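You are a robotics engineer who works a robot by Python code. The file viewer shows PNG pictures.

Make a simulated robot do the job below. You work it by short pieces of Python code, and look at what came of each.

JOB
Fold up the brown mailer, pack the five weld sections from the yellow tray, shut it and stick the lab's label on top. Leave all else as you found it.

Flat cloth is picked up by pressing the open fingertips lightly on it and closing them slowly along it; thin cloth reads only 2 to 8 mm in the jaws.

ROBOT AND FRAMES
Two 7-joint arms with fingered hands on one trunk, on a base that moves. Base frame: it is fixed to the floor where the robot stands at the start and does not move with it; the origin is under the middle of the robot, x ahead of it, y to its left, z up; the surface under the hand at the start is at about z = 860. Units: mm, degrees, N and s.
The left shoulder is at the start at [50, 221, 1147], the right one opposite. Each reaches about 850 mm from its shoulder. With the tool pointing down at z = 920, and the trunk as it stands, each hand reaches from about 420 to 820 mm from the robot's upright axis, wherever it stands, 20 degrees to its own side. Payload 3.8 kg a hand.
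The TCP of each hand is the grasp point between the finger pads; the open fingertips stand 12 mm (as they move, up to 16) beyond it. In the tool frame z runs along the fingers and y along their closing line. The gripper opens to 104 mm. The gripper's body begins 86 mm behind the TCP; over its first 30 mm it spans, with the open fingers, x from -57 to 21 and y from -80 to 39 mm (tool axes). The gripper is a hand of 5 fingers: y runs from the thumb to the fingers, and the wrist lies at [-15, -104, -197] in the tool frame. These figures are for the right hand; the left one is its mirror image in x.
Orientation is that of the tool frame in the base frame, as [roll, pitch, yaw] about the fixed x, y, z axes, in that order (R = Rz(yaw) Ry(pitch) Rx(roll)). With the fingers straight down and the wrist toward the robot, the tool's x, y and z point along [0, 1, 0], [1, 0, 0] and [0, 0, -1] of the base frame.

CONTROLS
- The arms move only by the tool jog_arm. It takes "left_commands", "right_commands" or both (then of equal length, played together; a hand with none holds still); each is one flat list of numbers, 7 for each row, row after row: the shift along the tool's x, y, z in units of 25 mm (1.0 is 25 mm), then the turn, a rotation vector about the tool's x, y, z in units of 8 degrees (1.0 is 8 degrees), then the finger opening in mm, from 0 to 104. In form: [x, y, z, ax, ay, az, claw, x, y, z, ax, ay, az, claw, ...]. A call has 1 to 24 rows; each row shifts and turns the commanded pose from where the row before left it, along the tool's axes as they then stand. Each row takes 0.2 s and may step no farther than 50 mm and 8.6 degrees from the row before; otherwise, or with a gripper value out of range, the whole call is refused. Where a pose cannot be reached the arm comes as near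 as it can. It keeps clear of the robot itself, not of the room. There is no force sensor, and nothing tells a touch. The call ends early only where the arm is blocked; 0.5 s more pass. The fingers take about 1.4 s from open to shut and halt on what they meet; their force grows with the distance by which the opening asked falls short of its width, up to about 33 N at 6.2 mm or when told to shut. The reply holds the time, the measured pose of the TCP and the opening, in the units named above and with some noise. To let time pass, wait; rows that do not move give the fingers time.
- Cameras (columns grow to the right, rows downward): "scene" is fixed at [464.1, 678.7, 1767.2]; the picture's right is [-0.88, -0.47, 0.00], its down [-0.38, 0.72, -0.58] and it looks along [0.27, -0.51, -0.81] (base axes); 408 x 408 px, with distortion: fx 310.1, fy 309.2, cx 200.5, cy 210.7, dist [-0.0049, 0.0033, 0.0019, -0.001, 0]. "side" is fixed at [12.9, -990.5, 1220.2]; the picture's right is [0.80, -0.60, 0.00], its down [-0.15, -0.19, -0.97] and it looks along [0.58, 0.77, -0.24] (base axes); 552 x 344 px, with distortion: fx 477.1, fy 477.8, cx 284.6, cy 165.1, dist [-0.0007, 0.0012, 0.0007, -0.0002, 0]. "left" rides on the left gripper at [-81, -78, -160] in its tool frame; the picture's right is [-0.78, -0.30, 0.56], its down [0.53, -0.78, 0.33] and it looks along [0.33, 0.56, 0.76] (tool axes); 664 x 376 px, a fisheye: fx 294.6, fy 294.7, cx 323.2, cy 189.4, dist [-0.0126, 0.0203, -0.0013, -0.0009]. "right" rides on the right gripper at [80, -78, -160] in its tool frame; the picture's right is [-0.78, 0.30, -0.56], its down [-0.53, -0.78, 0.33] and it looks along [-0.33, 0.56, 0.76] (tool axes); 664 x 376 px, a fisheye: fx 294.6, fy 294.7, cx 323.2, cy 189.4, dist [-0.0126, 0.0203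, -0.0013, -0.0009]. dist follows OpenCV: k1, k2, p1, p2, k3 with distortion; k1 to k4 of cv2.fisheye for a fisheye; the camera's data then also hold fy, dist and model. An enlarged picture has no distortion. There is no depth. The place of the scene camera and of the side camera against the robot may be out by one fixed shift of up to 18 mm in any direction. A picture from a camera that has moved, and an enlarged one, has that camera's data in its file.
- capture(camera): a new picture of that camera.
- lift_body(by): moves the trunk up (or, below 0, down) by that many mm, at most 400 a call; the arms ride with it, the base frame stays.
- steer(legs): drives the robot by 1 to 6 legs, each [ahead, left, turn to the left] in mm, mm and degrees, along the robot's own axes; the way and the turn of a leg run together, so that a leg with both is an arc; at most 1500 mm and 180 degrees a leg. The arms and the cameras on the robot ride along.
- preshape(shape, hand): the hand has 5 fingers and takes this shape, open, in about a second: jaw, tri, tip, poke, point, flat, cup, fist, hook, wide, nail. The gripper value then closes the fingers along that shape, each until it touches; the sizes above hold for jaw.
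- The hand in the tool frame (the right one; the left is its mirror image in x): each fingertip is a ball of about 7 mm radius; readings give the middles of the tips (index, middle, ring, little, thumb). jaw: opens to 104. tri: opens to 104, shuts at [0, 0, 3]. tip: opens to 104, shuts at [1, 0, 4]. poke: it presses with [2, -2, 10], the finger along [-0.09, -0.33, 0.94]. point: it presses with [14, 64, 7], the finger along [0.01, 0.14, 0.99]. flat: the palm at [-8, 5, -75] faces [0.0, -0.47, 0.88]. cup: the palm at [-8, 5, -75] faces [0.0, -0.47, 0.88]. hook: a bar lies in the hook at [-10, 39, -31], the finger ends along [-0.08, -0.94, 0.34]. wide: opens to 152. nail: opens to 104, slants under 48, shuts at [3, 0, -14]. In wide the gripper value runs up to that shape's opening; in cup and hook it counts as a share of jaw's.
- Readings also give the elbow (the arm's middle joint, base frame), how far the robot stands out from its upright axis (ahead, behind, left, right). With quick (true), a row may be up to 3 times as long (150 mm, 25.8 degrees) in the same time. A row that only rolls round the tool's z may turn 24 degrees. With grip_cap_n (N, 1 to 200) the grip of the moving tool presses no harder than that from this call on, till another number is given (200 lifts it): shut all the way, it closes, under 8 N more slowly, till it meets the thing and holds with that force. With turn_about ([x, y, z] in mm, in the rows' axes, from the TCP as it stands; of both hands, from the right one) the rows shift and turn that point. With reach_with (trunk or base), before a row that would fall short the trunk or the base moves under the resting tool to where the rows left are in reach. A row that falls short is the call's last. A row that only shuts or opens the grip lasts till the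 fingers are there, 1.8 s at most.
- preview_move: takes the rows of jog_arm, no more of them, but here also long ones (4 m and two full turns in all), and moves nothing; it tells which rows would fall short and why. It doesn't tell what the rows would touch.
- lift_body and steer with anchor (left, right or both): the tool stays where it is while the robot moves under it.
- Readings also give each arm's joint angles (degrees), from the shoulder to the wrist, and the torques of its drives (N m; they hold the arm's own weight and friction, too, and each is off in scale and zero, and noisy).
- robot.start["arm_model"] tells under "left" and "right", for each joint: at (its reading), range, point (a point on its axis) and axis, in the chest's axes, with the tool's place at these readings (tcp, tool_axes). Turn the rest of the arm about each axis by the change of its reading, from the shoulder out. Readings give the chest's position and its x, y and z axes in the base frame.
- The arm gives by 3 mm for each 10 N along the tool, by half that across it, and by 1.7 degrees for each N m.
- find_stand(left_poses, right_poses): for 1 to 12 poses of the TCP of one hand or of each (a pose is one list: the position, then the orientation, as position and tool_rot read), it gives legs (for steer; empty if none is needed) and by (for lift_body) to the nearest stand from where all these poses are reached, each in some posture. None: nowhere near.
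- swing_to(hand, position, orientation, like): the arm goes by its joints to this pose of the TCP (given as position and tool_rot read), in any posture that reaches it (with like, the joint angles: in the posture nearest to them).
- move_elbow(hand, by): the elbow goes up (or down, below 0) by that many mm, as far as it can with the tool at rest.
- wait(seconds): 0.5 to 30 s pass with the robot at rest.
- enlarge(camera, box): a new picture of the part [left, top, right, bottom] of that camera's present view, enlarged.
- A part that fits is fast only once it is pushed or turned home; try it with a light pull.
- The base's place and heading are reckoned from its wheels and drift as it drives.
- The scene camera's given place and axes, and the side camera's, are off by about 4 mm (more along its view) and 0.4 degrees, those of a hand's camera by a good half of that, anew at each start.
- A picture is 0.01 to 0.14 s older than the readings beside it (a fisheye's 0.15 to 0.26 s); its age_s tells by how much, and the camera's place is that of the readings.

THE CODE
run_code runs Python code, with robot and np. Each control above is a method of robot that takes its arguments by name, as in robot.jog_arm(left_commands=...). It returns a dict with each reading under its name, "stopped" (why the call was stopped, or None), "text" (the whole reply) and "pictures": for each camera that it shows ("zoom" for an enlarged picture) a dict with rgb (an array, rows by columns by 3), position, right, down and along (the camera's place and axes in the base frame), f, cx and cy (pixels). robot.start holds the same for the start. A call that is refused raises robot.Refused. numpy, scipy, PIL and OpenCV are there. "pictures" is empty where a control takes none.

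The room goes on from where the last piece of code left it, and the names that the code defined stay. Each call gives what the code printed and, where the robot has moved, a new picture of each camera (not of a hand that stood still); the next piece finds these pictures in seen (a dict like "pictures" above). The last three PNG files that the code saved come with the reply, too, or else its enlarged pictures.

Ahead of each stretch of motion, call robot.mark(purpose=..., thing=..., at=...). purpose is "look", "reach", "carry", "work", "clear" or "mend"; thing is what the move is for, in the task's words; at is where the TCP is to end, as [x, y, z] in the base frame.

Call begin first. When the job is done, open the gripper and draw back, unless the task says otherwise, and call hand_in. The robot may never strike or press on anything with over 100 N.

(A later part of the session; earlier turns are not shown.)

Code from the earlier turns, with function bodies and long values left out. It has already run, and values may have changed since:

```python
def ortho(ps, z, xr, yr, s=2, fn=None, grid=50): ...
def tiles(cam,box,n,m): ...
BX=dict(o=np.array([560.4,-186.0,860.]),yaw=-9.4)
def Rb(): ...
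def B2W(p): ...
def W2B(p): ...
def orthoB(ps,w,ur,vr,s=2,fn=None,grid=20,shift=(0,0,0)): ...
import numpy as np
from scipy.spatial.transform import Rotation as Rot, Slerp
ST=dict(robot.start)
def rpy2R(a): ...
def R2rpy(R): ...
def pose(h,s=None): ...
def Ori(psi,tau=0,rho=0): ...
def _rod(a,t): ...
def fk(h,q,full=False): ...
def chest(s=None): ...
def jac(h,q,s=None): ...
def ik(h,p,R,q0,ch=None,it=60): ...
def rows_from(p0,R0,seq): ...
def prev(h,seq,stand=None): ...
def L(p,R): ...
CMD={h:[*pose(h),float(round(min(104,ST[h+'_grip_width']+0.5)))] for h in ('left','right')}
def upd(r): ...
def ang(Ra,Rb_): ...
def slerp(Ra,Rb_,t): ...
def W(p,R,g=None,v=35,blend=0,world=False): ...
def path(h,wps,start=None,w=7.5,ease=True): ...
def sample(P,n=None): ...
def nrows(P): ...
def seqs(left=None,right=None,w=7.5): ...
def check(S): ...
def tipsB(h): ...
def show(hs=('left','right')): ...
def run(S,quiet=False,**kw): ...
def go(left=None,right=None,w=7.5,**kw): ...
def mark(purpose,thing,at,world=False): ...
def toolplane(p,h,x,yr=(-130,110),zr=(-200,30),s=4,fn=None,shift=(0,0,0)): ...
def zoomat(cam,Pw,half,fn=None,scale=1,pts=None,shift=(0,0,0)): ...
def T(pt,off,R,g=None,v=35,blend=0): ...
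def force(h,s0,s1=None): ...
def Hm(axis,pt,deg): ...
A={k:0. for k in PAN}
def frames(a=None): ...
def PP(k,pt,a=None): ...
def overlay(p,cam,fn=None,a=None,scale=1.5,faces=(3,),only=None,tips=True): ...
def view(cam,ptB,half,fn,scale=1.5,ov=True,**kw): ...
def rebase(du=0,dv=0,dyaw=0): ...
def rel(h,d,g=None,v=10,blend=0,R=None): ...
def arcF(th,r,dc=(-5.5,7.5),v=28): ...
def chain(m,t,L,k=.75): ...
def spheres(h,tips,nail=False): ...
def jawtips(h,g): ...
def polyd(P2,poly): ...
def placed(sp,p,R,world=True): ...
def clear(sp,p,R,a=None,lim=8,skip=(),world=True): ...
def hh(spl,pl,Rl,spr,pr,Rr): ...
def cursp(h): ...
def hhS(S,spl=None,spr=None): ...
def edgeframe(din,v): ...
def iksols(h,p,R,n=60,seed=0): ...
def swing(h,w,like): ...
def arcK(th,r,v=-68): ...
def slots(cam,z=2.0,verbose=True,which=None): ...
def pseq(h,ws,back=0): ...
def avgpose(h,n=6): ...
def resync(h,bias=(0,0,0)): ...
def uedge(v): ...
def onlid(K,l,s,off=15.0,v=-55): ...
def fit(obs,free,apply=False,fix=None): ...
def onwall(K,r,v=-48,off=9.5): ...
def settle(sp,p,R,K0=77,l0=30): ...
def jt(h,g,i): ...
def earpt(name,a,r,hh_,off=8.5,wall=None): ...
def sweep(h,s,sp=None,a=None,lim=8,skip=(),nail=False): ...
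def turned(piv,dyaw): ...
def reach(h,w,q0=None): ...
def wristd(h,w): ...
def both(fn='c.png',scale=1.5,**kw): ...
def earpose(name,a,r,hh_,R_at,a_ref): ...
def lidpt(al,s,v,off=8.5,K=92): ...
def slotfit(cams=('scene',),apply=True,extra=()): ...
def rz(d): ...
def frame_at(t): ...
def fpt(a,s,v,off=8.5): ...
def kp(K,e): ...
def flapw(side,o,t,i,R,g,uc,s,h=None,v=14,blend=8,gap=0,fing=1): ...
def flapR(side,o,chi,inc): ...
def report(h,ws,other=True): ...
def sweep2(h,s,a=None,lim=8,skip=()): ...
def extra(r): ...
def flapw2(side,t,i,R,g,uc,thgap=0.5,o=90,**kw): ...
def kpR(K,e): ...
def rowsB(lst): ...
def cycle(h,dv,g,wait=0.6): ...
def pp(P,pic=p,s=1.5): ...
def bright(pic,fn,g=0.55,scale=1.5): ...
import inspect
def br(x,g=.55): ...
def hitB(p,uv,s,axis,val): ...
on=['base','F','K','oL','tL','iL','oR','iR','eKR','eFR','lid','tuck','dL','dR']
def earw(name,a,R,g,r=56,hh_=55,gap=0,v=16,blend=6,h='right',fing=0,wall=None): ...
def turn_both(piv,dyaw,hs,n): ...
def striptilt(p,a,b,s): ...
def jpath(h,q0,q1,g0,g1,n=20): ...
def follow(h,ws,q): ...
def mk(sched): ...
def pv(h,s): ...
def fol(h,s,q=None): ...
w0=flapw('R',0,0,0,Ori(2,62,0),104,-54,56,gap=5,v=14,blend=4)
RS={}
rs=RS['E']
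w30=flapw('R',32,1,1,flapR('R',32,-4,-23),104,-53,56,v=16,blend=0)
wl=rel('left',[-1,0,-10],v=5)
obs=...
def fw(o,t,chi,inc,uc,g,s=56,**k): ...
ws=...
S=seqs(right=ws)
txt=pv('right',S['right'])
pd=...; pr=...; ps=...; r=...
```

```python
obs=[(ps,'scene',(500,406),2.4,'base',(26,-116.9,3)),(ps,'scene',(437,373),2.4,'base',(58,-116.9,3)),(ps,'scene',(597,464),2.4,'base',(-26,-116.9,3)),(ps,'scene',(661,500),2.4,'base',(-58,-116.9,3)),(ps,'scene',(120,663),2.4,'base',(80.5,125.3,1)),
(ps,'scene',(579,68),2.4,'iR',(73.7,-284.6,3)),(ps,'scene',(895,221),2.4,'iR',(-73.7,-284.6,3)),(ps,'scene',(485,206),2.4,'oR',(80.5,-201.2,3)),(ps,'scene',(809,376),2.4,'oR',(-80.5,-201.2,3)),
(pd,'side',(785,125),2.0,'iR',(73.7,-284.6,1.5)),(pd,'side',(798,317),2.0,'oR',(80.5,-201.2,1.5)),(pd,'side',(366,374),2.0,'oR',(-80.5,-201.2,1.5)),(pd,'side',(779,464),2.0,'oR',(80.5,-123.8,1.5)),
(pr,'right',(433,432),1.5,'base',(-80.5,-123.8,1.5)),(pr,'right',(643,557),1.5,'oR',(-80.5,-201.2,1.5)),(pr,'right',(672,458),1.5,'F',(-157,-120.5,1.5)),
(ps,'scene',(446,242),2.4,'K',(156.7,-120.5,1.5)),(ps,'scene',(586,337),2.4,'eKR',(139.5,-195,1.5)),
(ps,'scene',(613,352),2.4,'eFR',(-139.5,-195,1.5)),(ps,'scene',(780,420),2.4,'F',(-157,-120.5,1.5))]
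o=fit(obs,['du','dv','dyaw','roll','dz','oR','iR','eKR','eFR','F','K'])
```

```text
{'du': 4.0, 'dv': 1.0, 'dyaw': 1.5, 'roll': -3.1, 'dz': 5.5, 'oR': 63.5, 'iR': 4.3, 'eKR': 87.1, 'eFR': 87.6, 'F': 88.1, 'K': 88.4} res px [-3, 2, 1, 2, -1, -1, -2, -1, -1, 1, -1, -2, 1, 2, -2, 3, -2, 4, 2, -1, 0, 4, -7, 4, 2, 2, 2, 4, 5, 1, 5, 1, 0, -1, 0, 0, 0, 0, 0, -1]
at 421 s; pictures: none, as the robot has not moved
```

```python
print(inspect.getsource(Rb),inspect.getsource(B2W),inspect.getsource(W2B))
rebase(4,1,1.5);A.update(F=88.1,K=88.4,eKR=88,eFR=88)
def RW(w,roll,pv_=112):
    D=Rb()@Rot.from_euler('x',roll,degrees=True).as_matrix()@Rb().T;c=B2W([0,pv_,0]);w=dict(w);w['p']=c+D@(w['p']-c);w['R']=D@w['R'];return w
ws=[flapw('R',76,7,7,flapR('R',84,45,-4),94,-32,52,v=22,blend=10),flapw('R',88,8,8,flapR('R',92,72,12),90,-16,54,v=22,blend=10),
flapw('R',90,18,18,Ori(90,26,-6),82,-6,56,v=16,blend=8),flapw('R',90,30,30,Ori(90,26,-8),74,-4,56,v=14,blend=0)]
report('right',ws)
ws=[RW(w,-2.6) for w in ws]
S=seqs(right=ws);print(len(S['right']),pv('right',S['right']));print(fol('right',S['right'])[::2])
w2=[flapw('R',90,40,40,Ori(90,22,-6),65,-4,56),flapw2('R',52,52,Ori(90,14,-6),55,-4),flapw2('R',60,60,Ori(90,6,-6),55,-4),flapw2('R',67,67,Ori(90,0,-6),55,-4)]
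report('right',w2);print([round(w.get('s',0)) for w in w2]);print(pseq('right',ws+w2))
```

```text
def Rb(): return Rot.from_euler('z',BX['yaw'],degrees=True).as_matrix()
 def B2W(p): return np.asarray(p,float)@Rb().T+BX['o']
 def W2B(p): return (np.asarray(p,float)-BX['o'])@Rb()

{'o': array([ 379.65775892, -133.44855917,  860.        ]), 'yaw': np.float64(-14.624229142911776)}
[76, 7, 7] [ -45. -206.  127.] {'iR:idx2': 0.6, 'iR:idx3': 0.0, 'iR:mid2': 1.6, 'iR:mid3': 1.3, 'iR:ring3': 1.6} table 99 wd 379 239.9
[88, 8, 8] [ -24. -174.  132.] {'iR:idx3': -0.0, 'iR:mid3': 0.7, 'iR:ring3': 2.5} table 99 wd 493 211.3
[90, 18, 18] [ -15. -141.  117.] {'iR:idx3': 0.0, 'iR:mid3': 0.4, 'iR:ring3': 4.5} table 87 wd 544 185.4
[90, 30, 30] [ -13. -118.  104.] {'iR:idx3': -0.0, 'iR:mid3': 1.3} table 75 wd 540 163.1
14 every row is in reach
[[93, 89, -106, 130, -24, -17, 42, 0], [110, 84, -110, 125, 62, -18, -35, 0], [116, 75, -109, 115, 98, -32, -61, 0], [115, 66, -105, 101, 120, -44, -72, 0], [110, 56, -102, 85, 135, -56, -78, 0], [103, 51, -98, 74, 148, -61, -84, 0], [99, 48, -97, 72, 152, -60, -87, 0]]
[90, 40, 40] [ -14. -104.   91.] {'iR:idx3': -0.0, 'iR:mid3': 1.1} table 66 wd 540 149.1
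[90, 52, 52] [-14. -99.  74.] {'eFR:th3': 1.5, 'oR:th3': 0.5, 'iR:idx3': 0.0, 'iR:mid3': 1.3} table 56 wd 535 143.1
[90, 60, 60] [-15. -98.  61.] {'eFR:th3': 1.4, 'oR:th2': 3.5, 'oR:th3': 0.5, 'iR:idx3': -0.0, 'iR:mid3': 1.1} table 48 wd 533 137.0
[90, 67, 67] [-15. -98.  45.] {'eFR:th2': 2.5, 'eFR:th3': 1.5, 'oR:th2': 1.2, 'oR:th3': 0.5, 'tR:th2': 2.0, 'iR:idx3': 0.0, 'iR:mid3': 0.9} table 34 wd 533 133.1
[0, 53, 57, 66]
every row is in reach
at 421 s; pictures: scene, side
```

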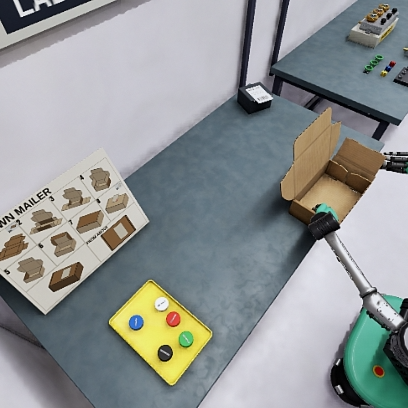

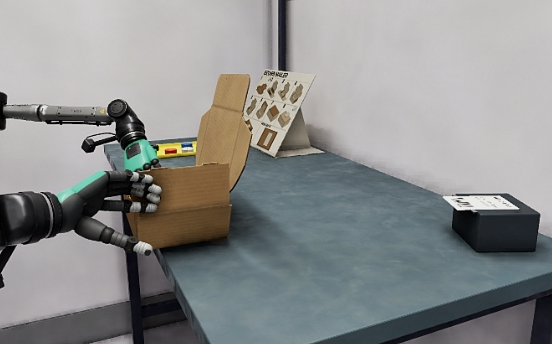

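```python
mark('work','right side wall of the mailer',ws[-1]['p'],world=True)
r=run({'left':[tuple(CMD['left'])]},grip_cap_n=30,quiet=True)
r=run(S);extra(r);show(['left'])
A.update(oR=90,tR=30,iR=30,eKR=90,eFR=90)
ps=view('scene',[0,-40,40],62,'a.png',scale=2.4,only=on)
pd=view('side',[0,-100,70],120,'b.png',scale=2.0,only=on)
pr=view('right',[-40,-120,70],150,'c.png',scale=1.5,only=on)
```

```text
t 425.1
right tcpB [ -15.1 -113.3  115.3] err [-2.4 -0.2  0.8] rot 0.4 g 87.9 q [92, 48, -86, 73, 144, -60, -84]
   tips [[-22.7, -74.4, 123.6], [-6.8, -68.0, 131.4], [8.2, -71.2, 137.5], [21.5, -76.0, 151.7], [-11.2, -146.6, 95.0]]
left tcpB [-17.  123.8  19.5] err [ 1.4 -1.8  8. ] rot 0.9 g 4.7 q [78, 38, -73, 74, -71, 60, 86]
   tips [[-21.9, 110.9, 15.3], [-9.4, 110.5, 20.4], [4.3, 109.7, 31.1], [12.2, 107.0, 48.2], [-14.6, 128.2, 16.7]]
at 426 s; pictures: scene, right, side, a.png, b.png, c.png
```

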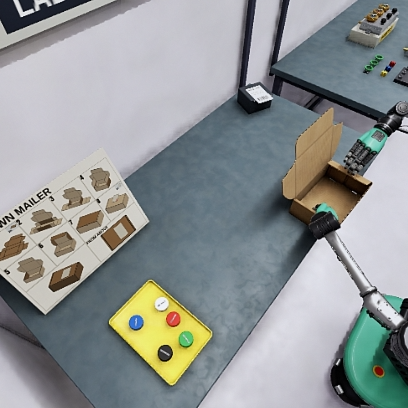

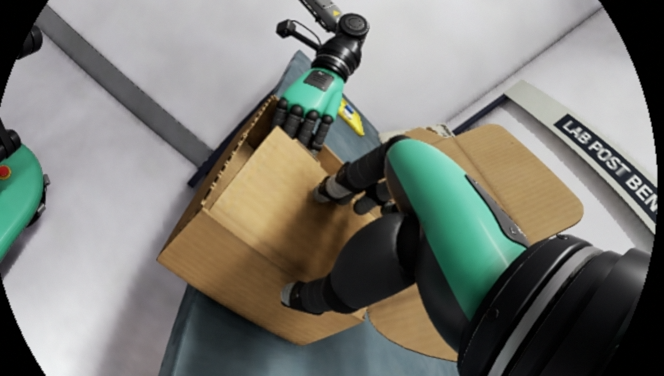

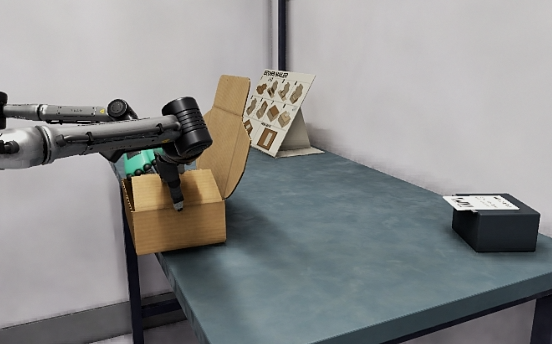

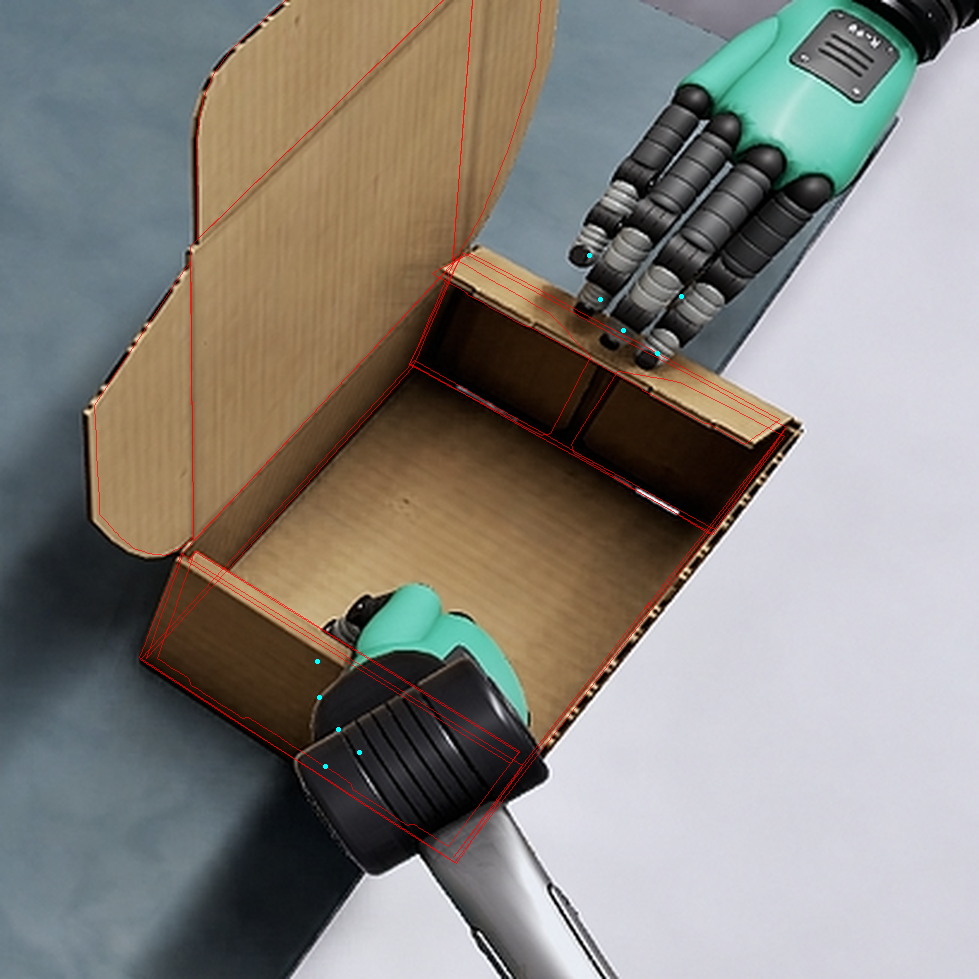

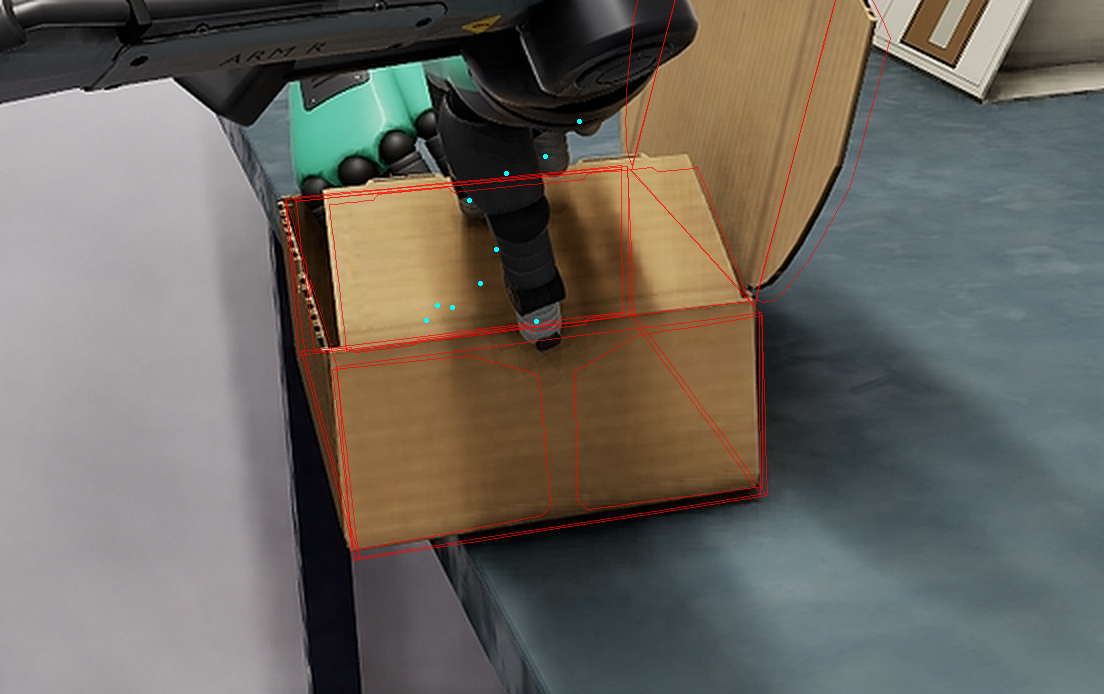

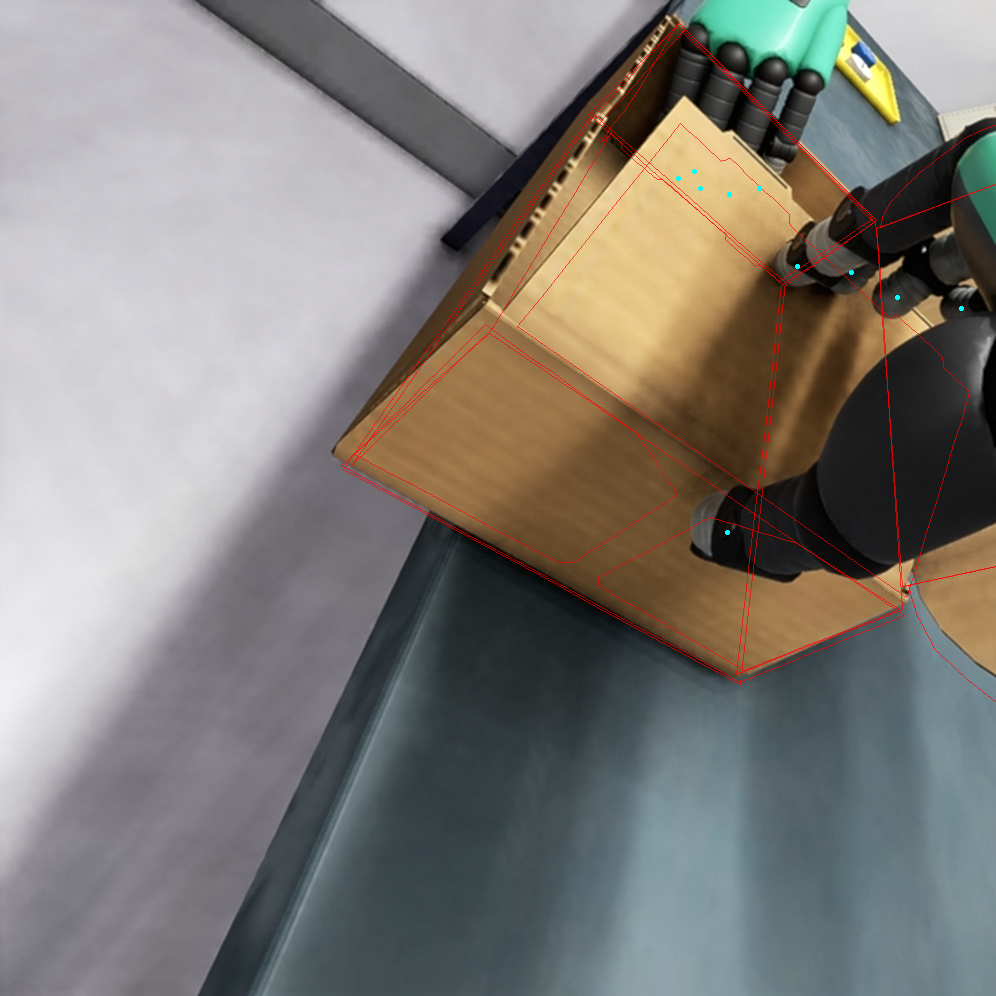

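```python
obs=[(ps,'scene',(638,490),2.4,'base',(-26,-116.9,3)),(ps,'scene',(678,513),2.4,'base',(-58,-116.9,3)),(ps,'scene',(140,660),2.4,'base',(80.5,125.3,1)),
(ps,'scene',(443,271),2.4,'iR',(73.7,-284.6,1.5)),(ps,'scene',(752,445),2.4,'iR',(-73.7,-284.6,1.5)),(ps,'scene',(475,247),2.4,'oR',(80.5,-201.2,1.5)),(ps,'scene',(802,424),2.4,'oR',(-80.5,-201.2,1.5)),
(pd,'side',(688,155),2.0,'iR',(73.7,-284.6,1.5)),(pd,'side',(326,190),2.0,'iR',(-73.7,-284.6,1.5)),(pd,'side',(754,301),2.0,'oR',(80.5,-201.2,1.5)),(pd,'side',(329,350),2.0,'oR',(-80.5,-201.2,1.5)),(pd,'side',(760,486),2.0,'oR',(80.5,-123.8,1.5)),(pd,'side',(351,549),2.0,'oR',(-80.5,-123.8,1.5)),
(pr,'right',(335,452),1.5,'base',(-80.5,-123.8,1.5)),(pr,'right',(487,298),1.5,'oR',(-80.5,-201.2,1.5)),(pr,'right',(738,676),1.5,'base',(80.5,-123.8,1.5)),(pr,'right',(684,97),1.5,'iR',(-73.7,-284.6,0)),(pr,'right',(906,594),1.5,'oR',(80.5,-201.2,1.5))]
o=fit(obs,['du','dv','dyaw','roll','dz','oR','iR','tR'])
rebase(o['du'],o['dv'],o['dyaw'])
print(np.array(ST['right_fingertips']));show()
```

```text
{'du': -3.3, 'dv': -0.1, 'dyaw': -0.6, 'roll': -0.8, 'dz': 4.1, 'oR': 92.0, 'iR': 52.1, 'tR': 7.5} res px [-22, -13, 0, -1, 1, 1, -1, 1, 4, 0, -1, 4, -3, 4, -1, 1, -9, 1, -5, -2, -7, 1, -3, 0, -12, 0, -1, -1, 4, 4, 4, 4, 3, 1, 3, 5]
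{'o': array([ 376.43942285, -132.71214017,  860.        ]), 'yaw': np.float64(-15.224229142911776)}
[[  6.   39.4   7.2]
 [-10.9  47.4   4.7]
 [-26.6  45.9  -0.2]
 [-41.7  46.3 -13.4]
 [ -0.7 -38.8   5.5]]
left tcpB [-15.  123.7  19.5] err [ 1.5 -1.8  8. ] rot 0.9 g 4.7 q [78, 38, -73, 74, -71, 60, 86]
   tips [[-19.8, 110.8, 15.3], [-7.3, 110.5, 20.4], [6.5, 109.8, 31.1], [14.4, 107.3, 48.2], [-12.6, 128.2, 16.7]]
right tcpB [ -10.6 -113.4  115.3] err [-2.4 -0.2  0.8] rot 0.4 g 87.9 q [92, 48, -86, 73, 144, -60, -84]
   tips [[-18.7, -74.5, 123.6], [-2.8, -67.9, 131.4], [12.2, -71.0, 137.5], [25.6, -75.6, 151.7], [-6.4, -146.6, 95.0]]
at 426 s; pictures: none, as the robot has not moved
```

```python
p1=zoomat('right',B2W([-74,-121,86]),30); bright(p1,'a.png',scale=1.4,g=.8)
p2=zoomat('left',B2W([-70,-110,90]),30); bright(p2,'b.png',scale=1.4,g=.7)
p3=zoomat('side',B2W([-76,-120,88]),20); bright(p3,'c.png',scale=1.7,g=.8)
print(W2B(p1['position']),W2B(p2['position']))
```

```text
[-103.16048471 -250.57118011  216.8       ] [-133.94718263  233.84463222  126.8       ]
at 430 s; pictures: a.png, b.png, c.png
```

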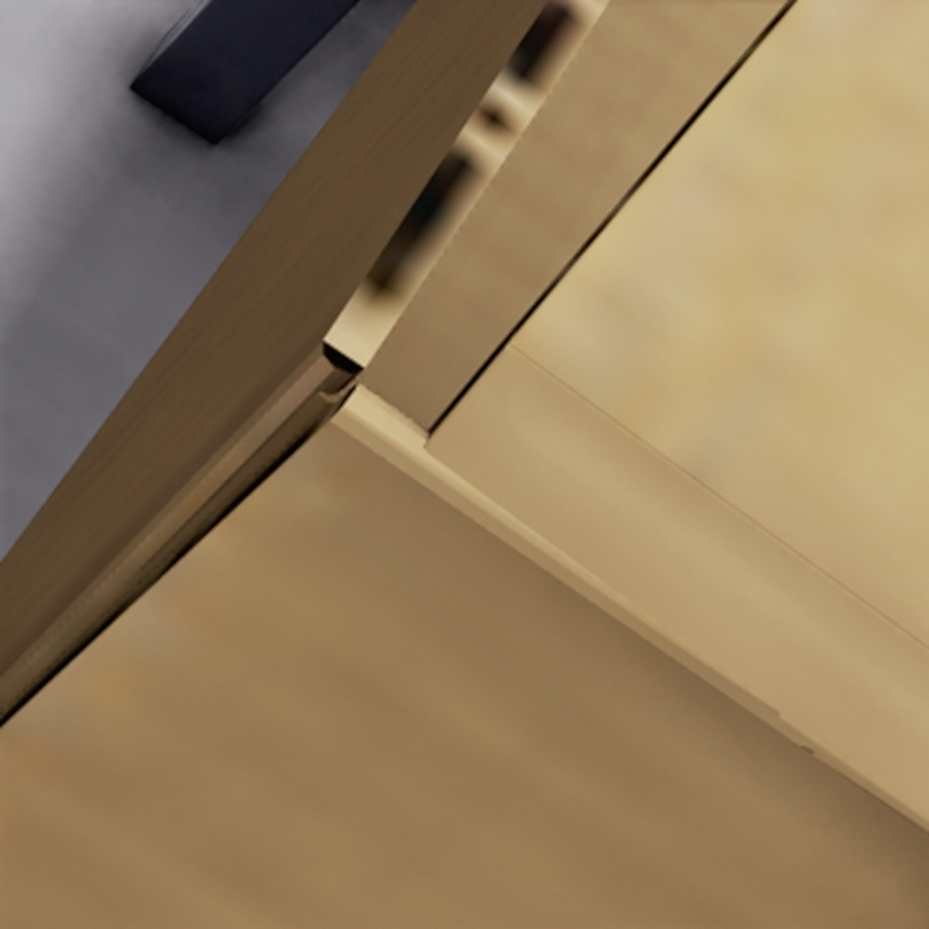

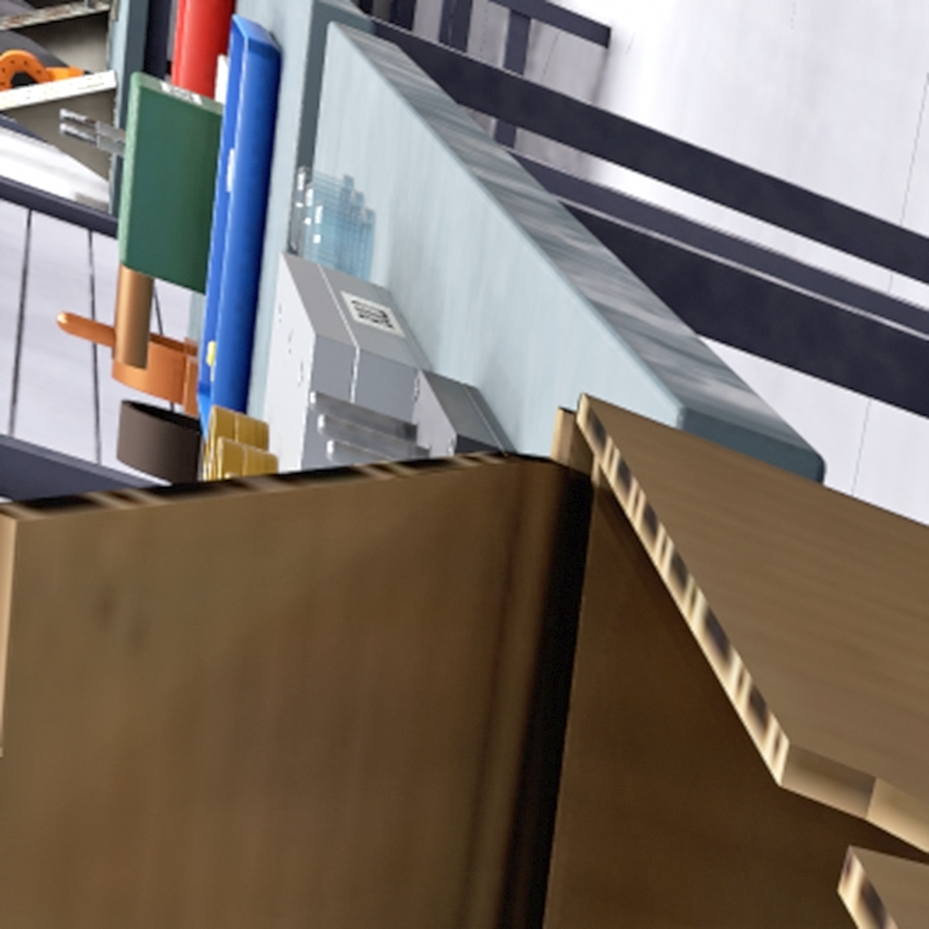

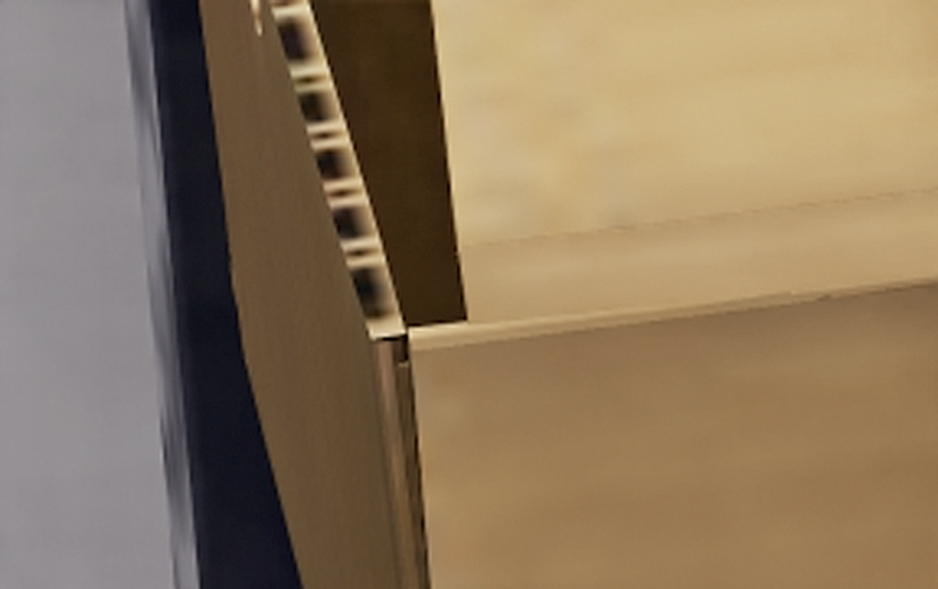

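```python
TH26=jt('right',26,4)
P1=T([4,-77.4,118.9],np.array([-10.9,47.4,4.7]),Ori(90,16,-8),26,v=8)
peg=[T([0,-136,92],TH26,Ori(90,14,-18),26,v=9,blend=4),T([4,-135,64],TH26,Ori(90,8,-26),26,v=8,blend=6),T([6,-134,34],TH26,Ori(90,2,-27),26,v=10)]
S=seqs(right=[P1]+peg);print(len(S['right']),pv('right',S['right']),hhS(S))
for (p,R,g) in S['right']: print(W2B(p+R@jt('right',g,0)).round(),W2B(p+R@np.array([-10.9,47.4,4.7])).round(),W2B(p+R@jt('right',g,4)).round(),round(g))
print(sweep2('right',S['right'],lim=6,skip=('iR','tR')))
```

```text
13 every row is in reach (145.3, 'ring1', 'mid2', 12)
[-16. -77. 125.] [  0. -69. 129.] [  -5. -152.   96.] 66
[-14. -86. 119.] [  2. -72. 125.] [  -5. -149.   98.] 52
[-13. -96. 114.] [  3. -75. 122.] [  -5. -146.  100.] 37
[ -11. -103.  108.] [  4. -76. 118.] [  -4. -143.   99.] 26
[ -9. -98. 101.] [  6. -71. 111.] [  -1. -138.   94.] 26
[ -8. -96.  92.] [  7. -69. 103.] [   1. -136.   87.] 26
[ -6. -95.  84.] [  8. -68.  94.] [   2. -136.   80.] 26
[ -5. -95.  76.] [  9. -68.  86.] [   3. -135.   73.] 26
[ -4. -94.  67.] [ 10. -67.  77.] [   4. -135.   65.] 26
[ -3. -94.  58.] [ 12. -67.  67.] [   4. -135.   57.] 26
[ -1. -94.  47.] [ 13. -66.  56.] [   5. -134.   48.] 26
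[ -0. -93.  37.] [ 15. -66.  45.] [   6. -134.   39.] 26
[  0. -93.  32.] [ 16. -66.  39.] [   6. -134.   34.] 26
{'oR:th3': (1.2, 12), 'eKR:th3': (4.5, 12), 'oR:th2': (5.9, 12), 'table': (24.7, 12, 'idx3')}
at 432 s; pictures: scene, side
```

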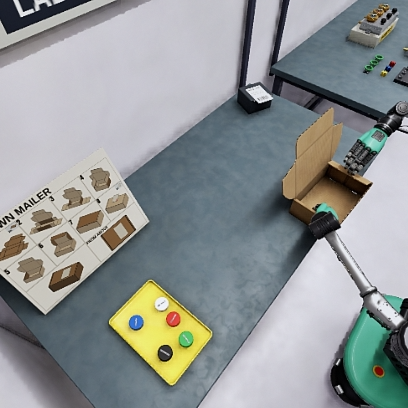

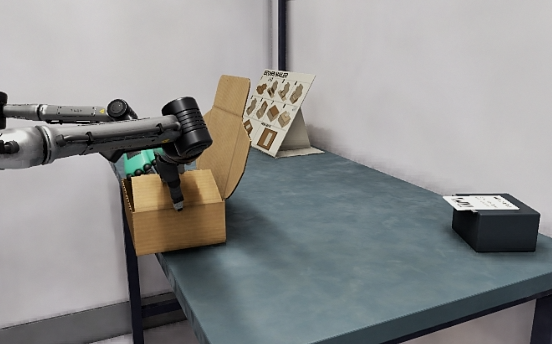

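```python
mark('work','right side wall of the mailer',peg[-1]['p'],world=True)
r=run({'right':S['right'][:6]});extra(r);print(np.array(ST['right_fingertips']))
A.update(tR=45,iR=45)
ps=view('scene',[0,-80,40],45,'a.png',scale=2.4,only=on)
pr=view('right',[-40,-120,70],110,'c.png',scale=1.5,only=on)
```

```text
t 433.4
right tcpB [  -3.4 -115.3   94.7] err [-1.7  0.6  1.1] rot 0.4 g 81.9 q [95, 52, -91, 85, 129, -48, -79]
   tips [[-11.0, -69.8, 97.6], [4.9, -69.8, 104.1], [19.5, -71.7, 113.5], [29.6, -72.7, 132.2], [1.1, -151.2, 81.6]]
[[  6.3  45.5   5.3]
 [-10.9  45.7   4.5]
 [-27.8  44.8   0.2]
 [-43.5  47.1 -13.9]
 [  0.1 -38.1   5.2]]
at 434 s; pictures: scene, right, side, a.png, c.png
```

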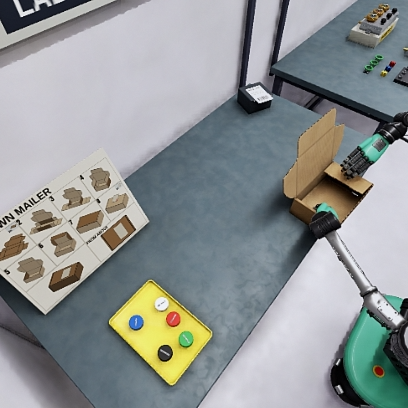

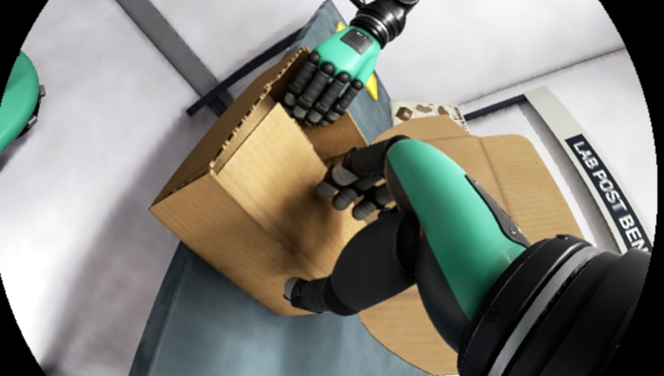

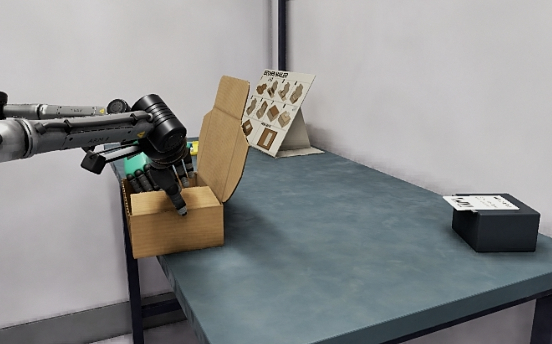

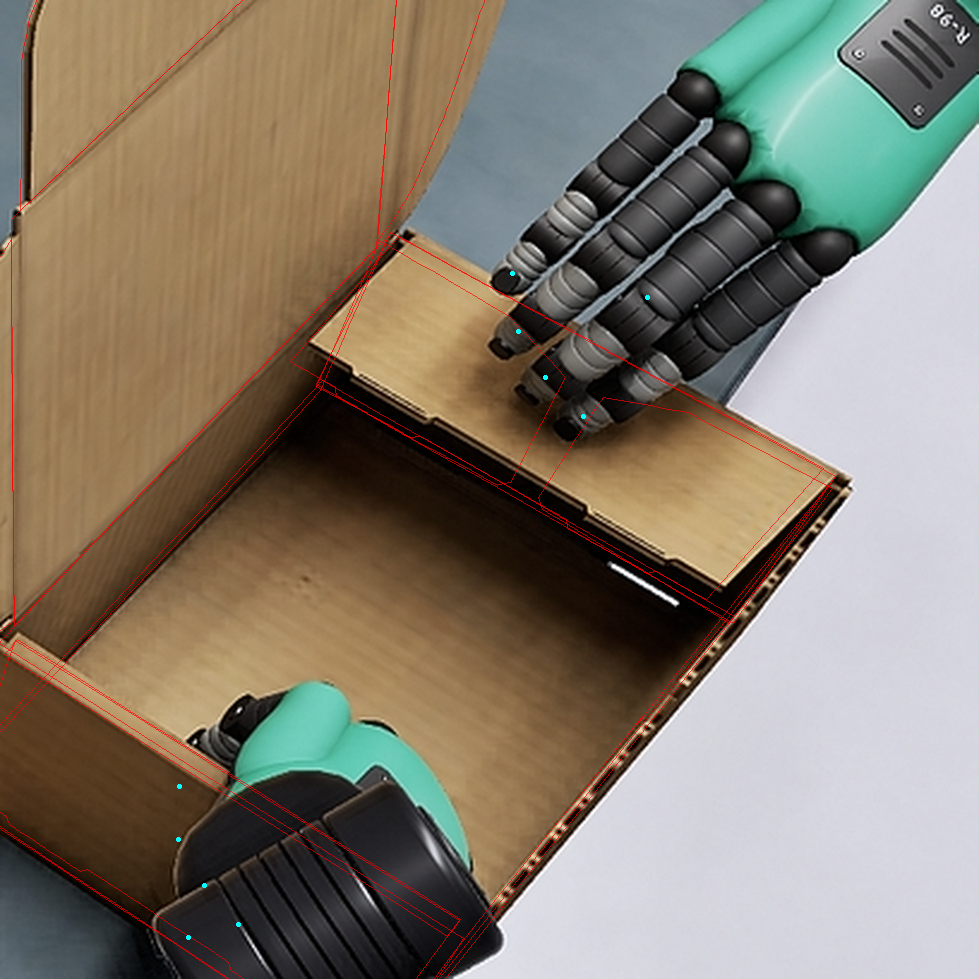

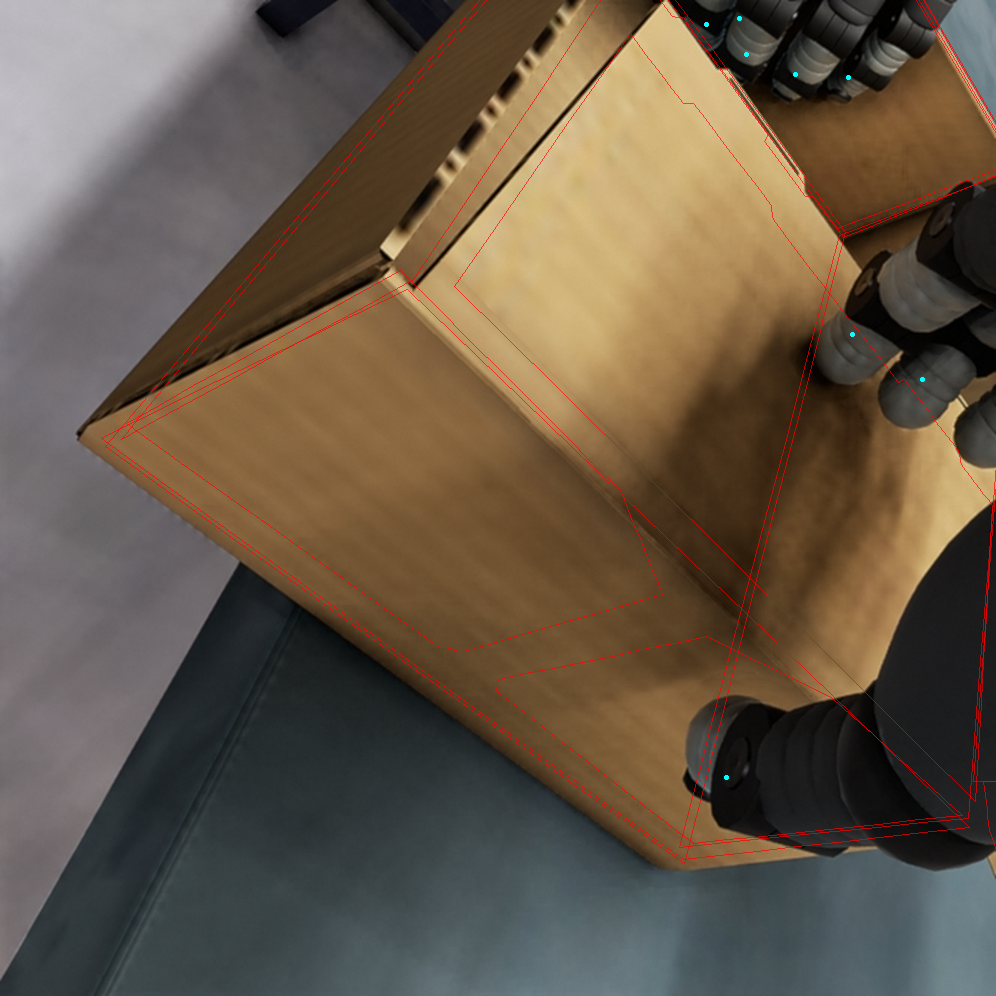

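```python
wq=T([-6,-111,120],np.array([6,45.5,5.3]),Ori(90,14,-18),26,v=16)
S=seqs(right=[wq]);print(len(S['right']),pv('right',S['right']))
mark('mend','right side wall of the mailer',wq['p'],world=True)
r=run(S);extra(r);print(np.array(ST['right_fingertips']))
A.update(tR=22,iR=22)
pr=view('right',[-40,-120,70],110,'c.png',scale=1.5,only=on)
pd=view('side',[0,-100,70],100,'b.png',scale=2.0,only=on)
```

```text
4 every row is in reach
t 435.7
right tcpB [   0.3 -157.5  116.3] err [-1.2 -1.1  0. ] rot 0.2 g 24.6 q [95, 55, -87, 81, 132, -56, -82]
   tips [[-5.3, -137.7, 115.7], [10.5, -136.8, 120.6], [24.4, -137.0, 129.6], [36.2, -138.9, 146.2], [3.0, -176.3, 108.8]]
[[  5.6  19.5   3.7]
 [-11.   20.3   4.2]
 [-27.   21.2   0. ]
 [-43.3  22.4 -12.3]
 [ -0.2 -20.1   3.1]]
at 436 s; pictures: scene, right, side, c.png, b.png
```

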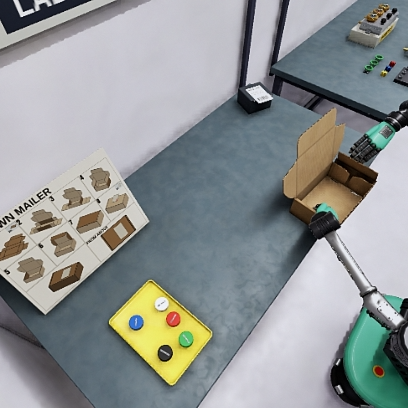

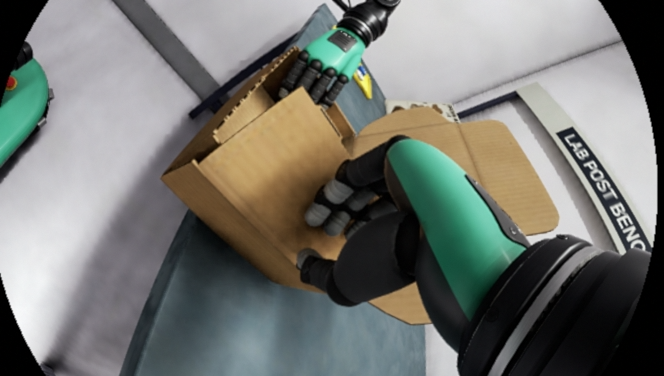

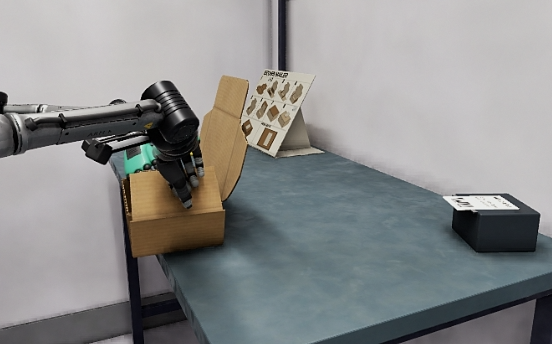

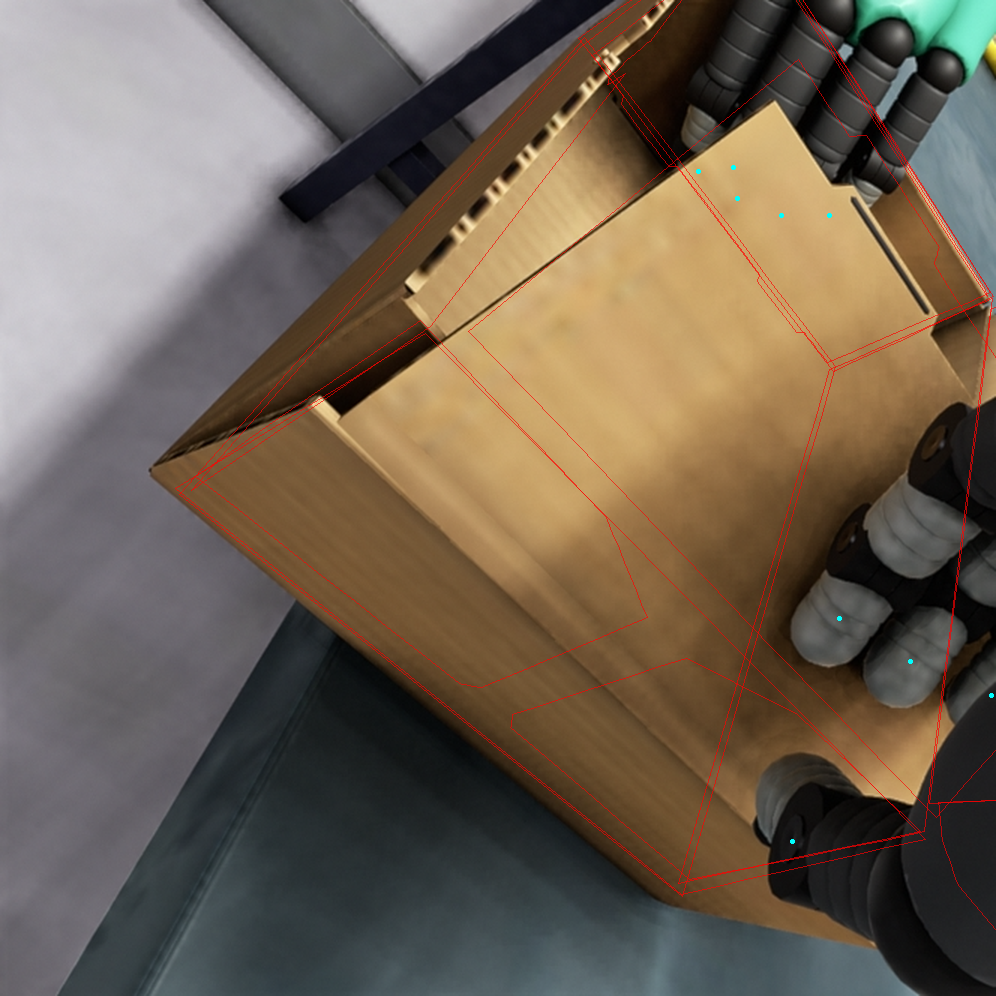

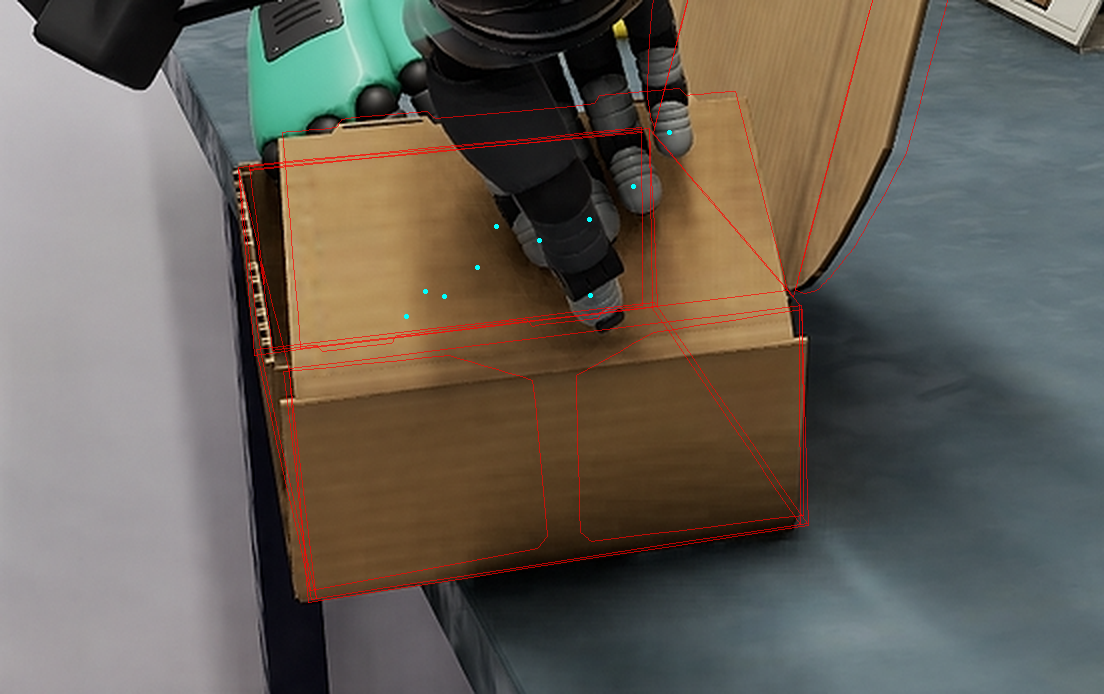

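```python
ps=view('scene',[0,-40,40],62,'a.png',scale=2.4,only=on)
obs=[(pd,'side',(281,138),2.0,'iR',(-73.7,-284.6,1.5)),(pd,'side',(806,339),2.0,'oR',(80.5,-201.2,1.5)),(pd,'side',(281,403),2.0,'oR',(-80.5,-201.2,1.5)),(pd,'side',(800,523),2.0,'oR',(80.5,-123.8,1.5)),(pd,'side',(299,599),2.0,'oR',(-80.5,-123.8,1.5)),(pd,'side',(270,362),2.0,'F',(-157,-120.5,1.5)),(pd,'side',(238,169),2.0,'F',(-157,120.5,1.5)),
(pr,'right',(152,469),1.5,'base',(-80.5,-123.8,1.5)),(pr,'right',(315,403),1.5,'oR',(-80.5,-201.2,1.5)),(pr,'right',(672,903),1.5,'base',(80.5,-123.8,1.5)),(pr,'right',(775,101),1.5,'iR',(-73.7,-284.6,0)),(pr,'right',(412,290),1.5,'F',(-157,-120.5,1.5))]
A['tR']=30
o=fit(obs,['du','dv','dyaw','oR','iR','F'])
```

```text
{'du': -1.4, 'dv': 0.1, 'dyaw': -1.4, 'oR': 72.1, 'iR': 21.1, 'F': 88.1} res px [-5, 3, 2, 6, -2, 5, -2, 8, -6, 5, -2, 5, 0, -2, 6, 2, 5, -1, -4, -6, 1, 2, -2, 4]
at 436 s; pictures: a.png
```

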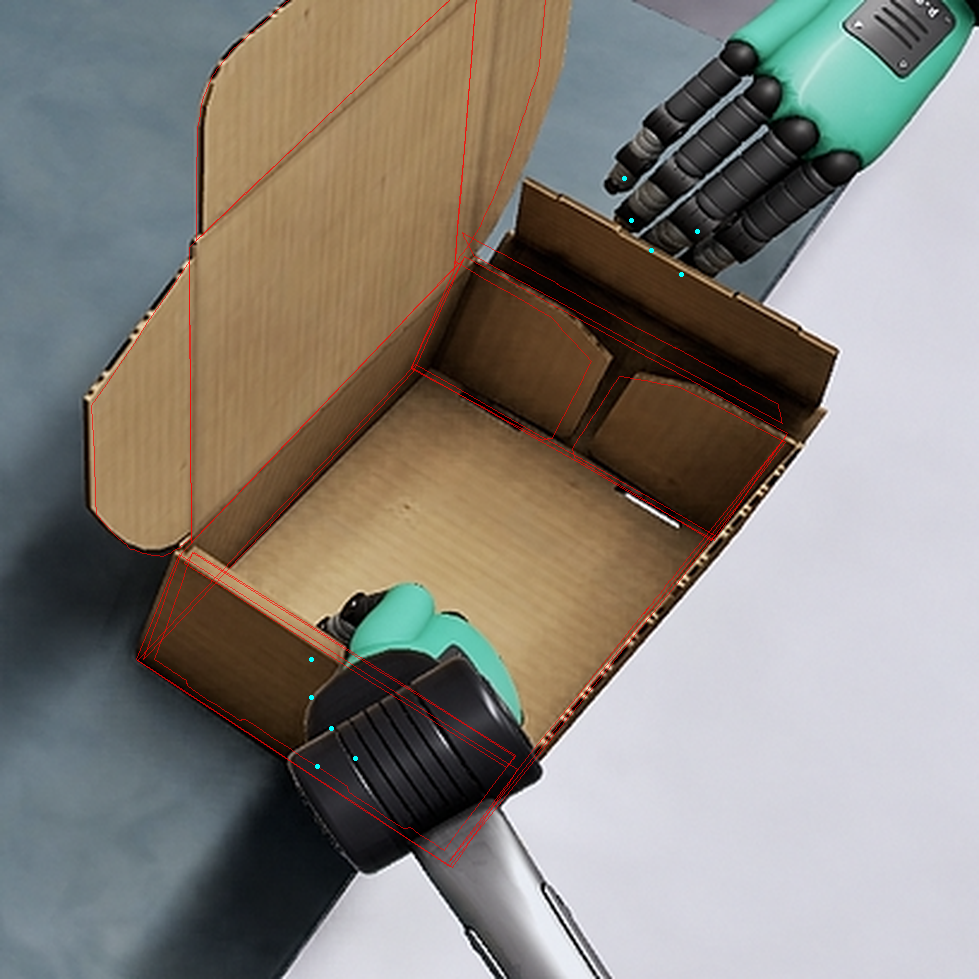

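```python
rebase(-2.3,0,-1.5)
peg=[T([2,-152,86],TH26,Ori(90,24,-20),26,v=14,blend=8),T([4,-135,76],TH26,Ori(90,26,-23),26,v=10,blend=4),T([6,-134.5,58],TH26,Ori(90,12,-27),26,v=7,blend=6),T([8,-134,36],TH26,Ori(90,2,-27),26,v=8)]
S=seqs(right=peg);txt=pv('right',S['right']);print(len(S['right']),txt,hhS(S))
for (p,R,g) in S['right']: print(W2B(p+R@jt('right',g,0)).round(),W2B(p+R@jt('right',g,4)).round(),round(g))
A.update(oR=90,tR=75,iR=85);sw=sweep2('right',S['right'],lim=6,skip=('iR','tR','oR','eKR','eFR'));print(sw)
if 'every' in txt and len(sw)==1:
    mark('work','right side wall of the mailer',peg[-1]['p'],world=True)
    r=run(S);extra(r);print(np.array(ST['right_fingertips']));show(['left'])
    ps=view('scene',[0,-80,40],45,'a.png',scale=2.4,only=on)
    pr=view('right',[-40,-120,50],130,'c.png',scale=1.5,only=on)
    pd=view('side',[0,-100,50],100,'b.png',scale=2.0,only=on)
```

```text
{'o': array([ 374.22014012, -132.10816652,  860.        ]), 'yaw': np.float64(-16.724229142911774)}
12 every row is in reach (155.4, 'ring1', 'idx1', 11)
[  -1. -131.  112.] [   9. -170.  104.] 26
[  -5. -122.  105.] [   5. -160.   94.] 26
[  -8. -113.   98.] [   3. -151.   85.] 26
[  -9. -104.   93.] [   3. -142.   80.] 26
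[ -8. -98.  87.] [   4. -135.   75.] 26
[ -6. -96.  79.] [   5. -135.   69.] 26
[ -5. -95.  72.] [   5. -135.   64.] 26
[ -3. -94.  63.] [   6. -135.   59.] 26
[ -2. -94.  55.] [   6. -134.   53.] 26
[  0. -93.  47.] [   7. -134.   46.] 26
[  2. -93.  38.] [   8. -134.   40.] 26
[  2. -93.  34.] [   8. -134.   36.] 26
{'table': (26.7, 11, 'idx3')}
t 438.6
right tcpB [   5.3 -112.6   39.7] err [-1.1  0.5  0.6] rot 0.5 g 27.5 q [100, 51, -104, 92, 108, -33, -63]
   tips [[1.7, -93.0, 34.6], [16.7, -92.2, 41.8], [28.9, -91.5, 52.9], [37.8, -90.8, 71.3], [7.9, -134.5, 37.2]]
[[  5.6  19.5   3.7]
 [-11.   20.3   4.2]
 [-27.   21.2   0. ]
 [-43.3  22.4 -12.3]
 [ -1.2 -22.    2.5]]
left tcpB [-16.4 123.5  19.1] err [ 1.  -1.6  7.6] rot 0.9 g 4.6 q [78, 38, -74, 74, -71, 60, 87]
   tips [[-23.9, 109.7, 13.7], [-7.2, 109.3, 20.9], [7.2, 108.1, 30.8], [14.3, 106.5, 48.9], [-14.1, 128.0, 16.2]]
at 439 s; pictures: scene, right, side, a.png, c.png, b.png
```

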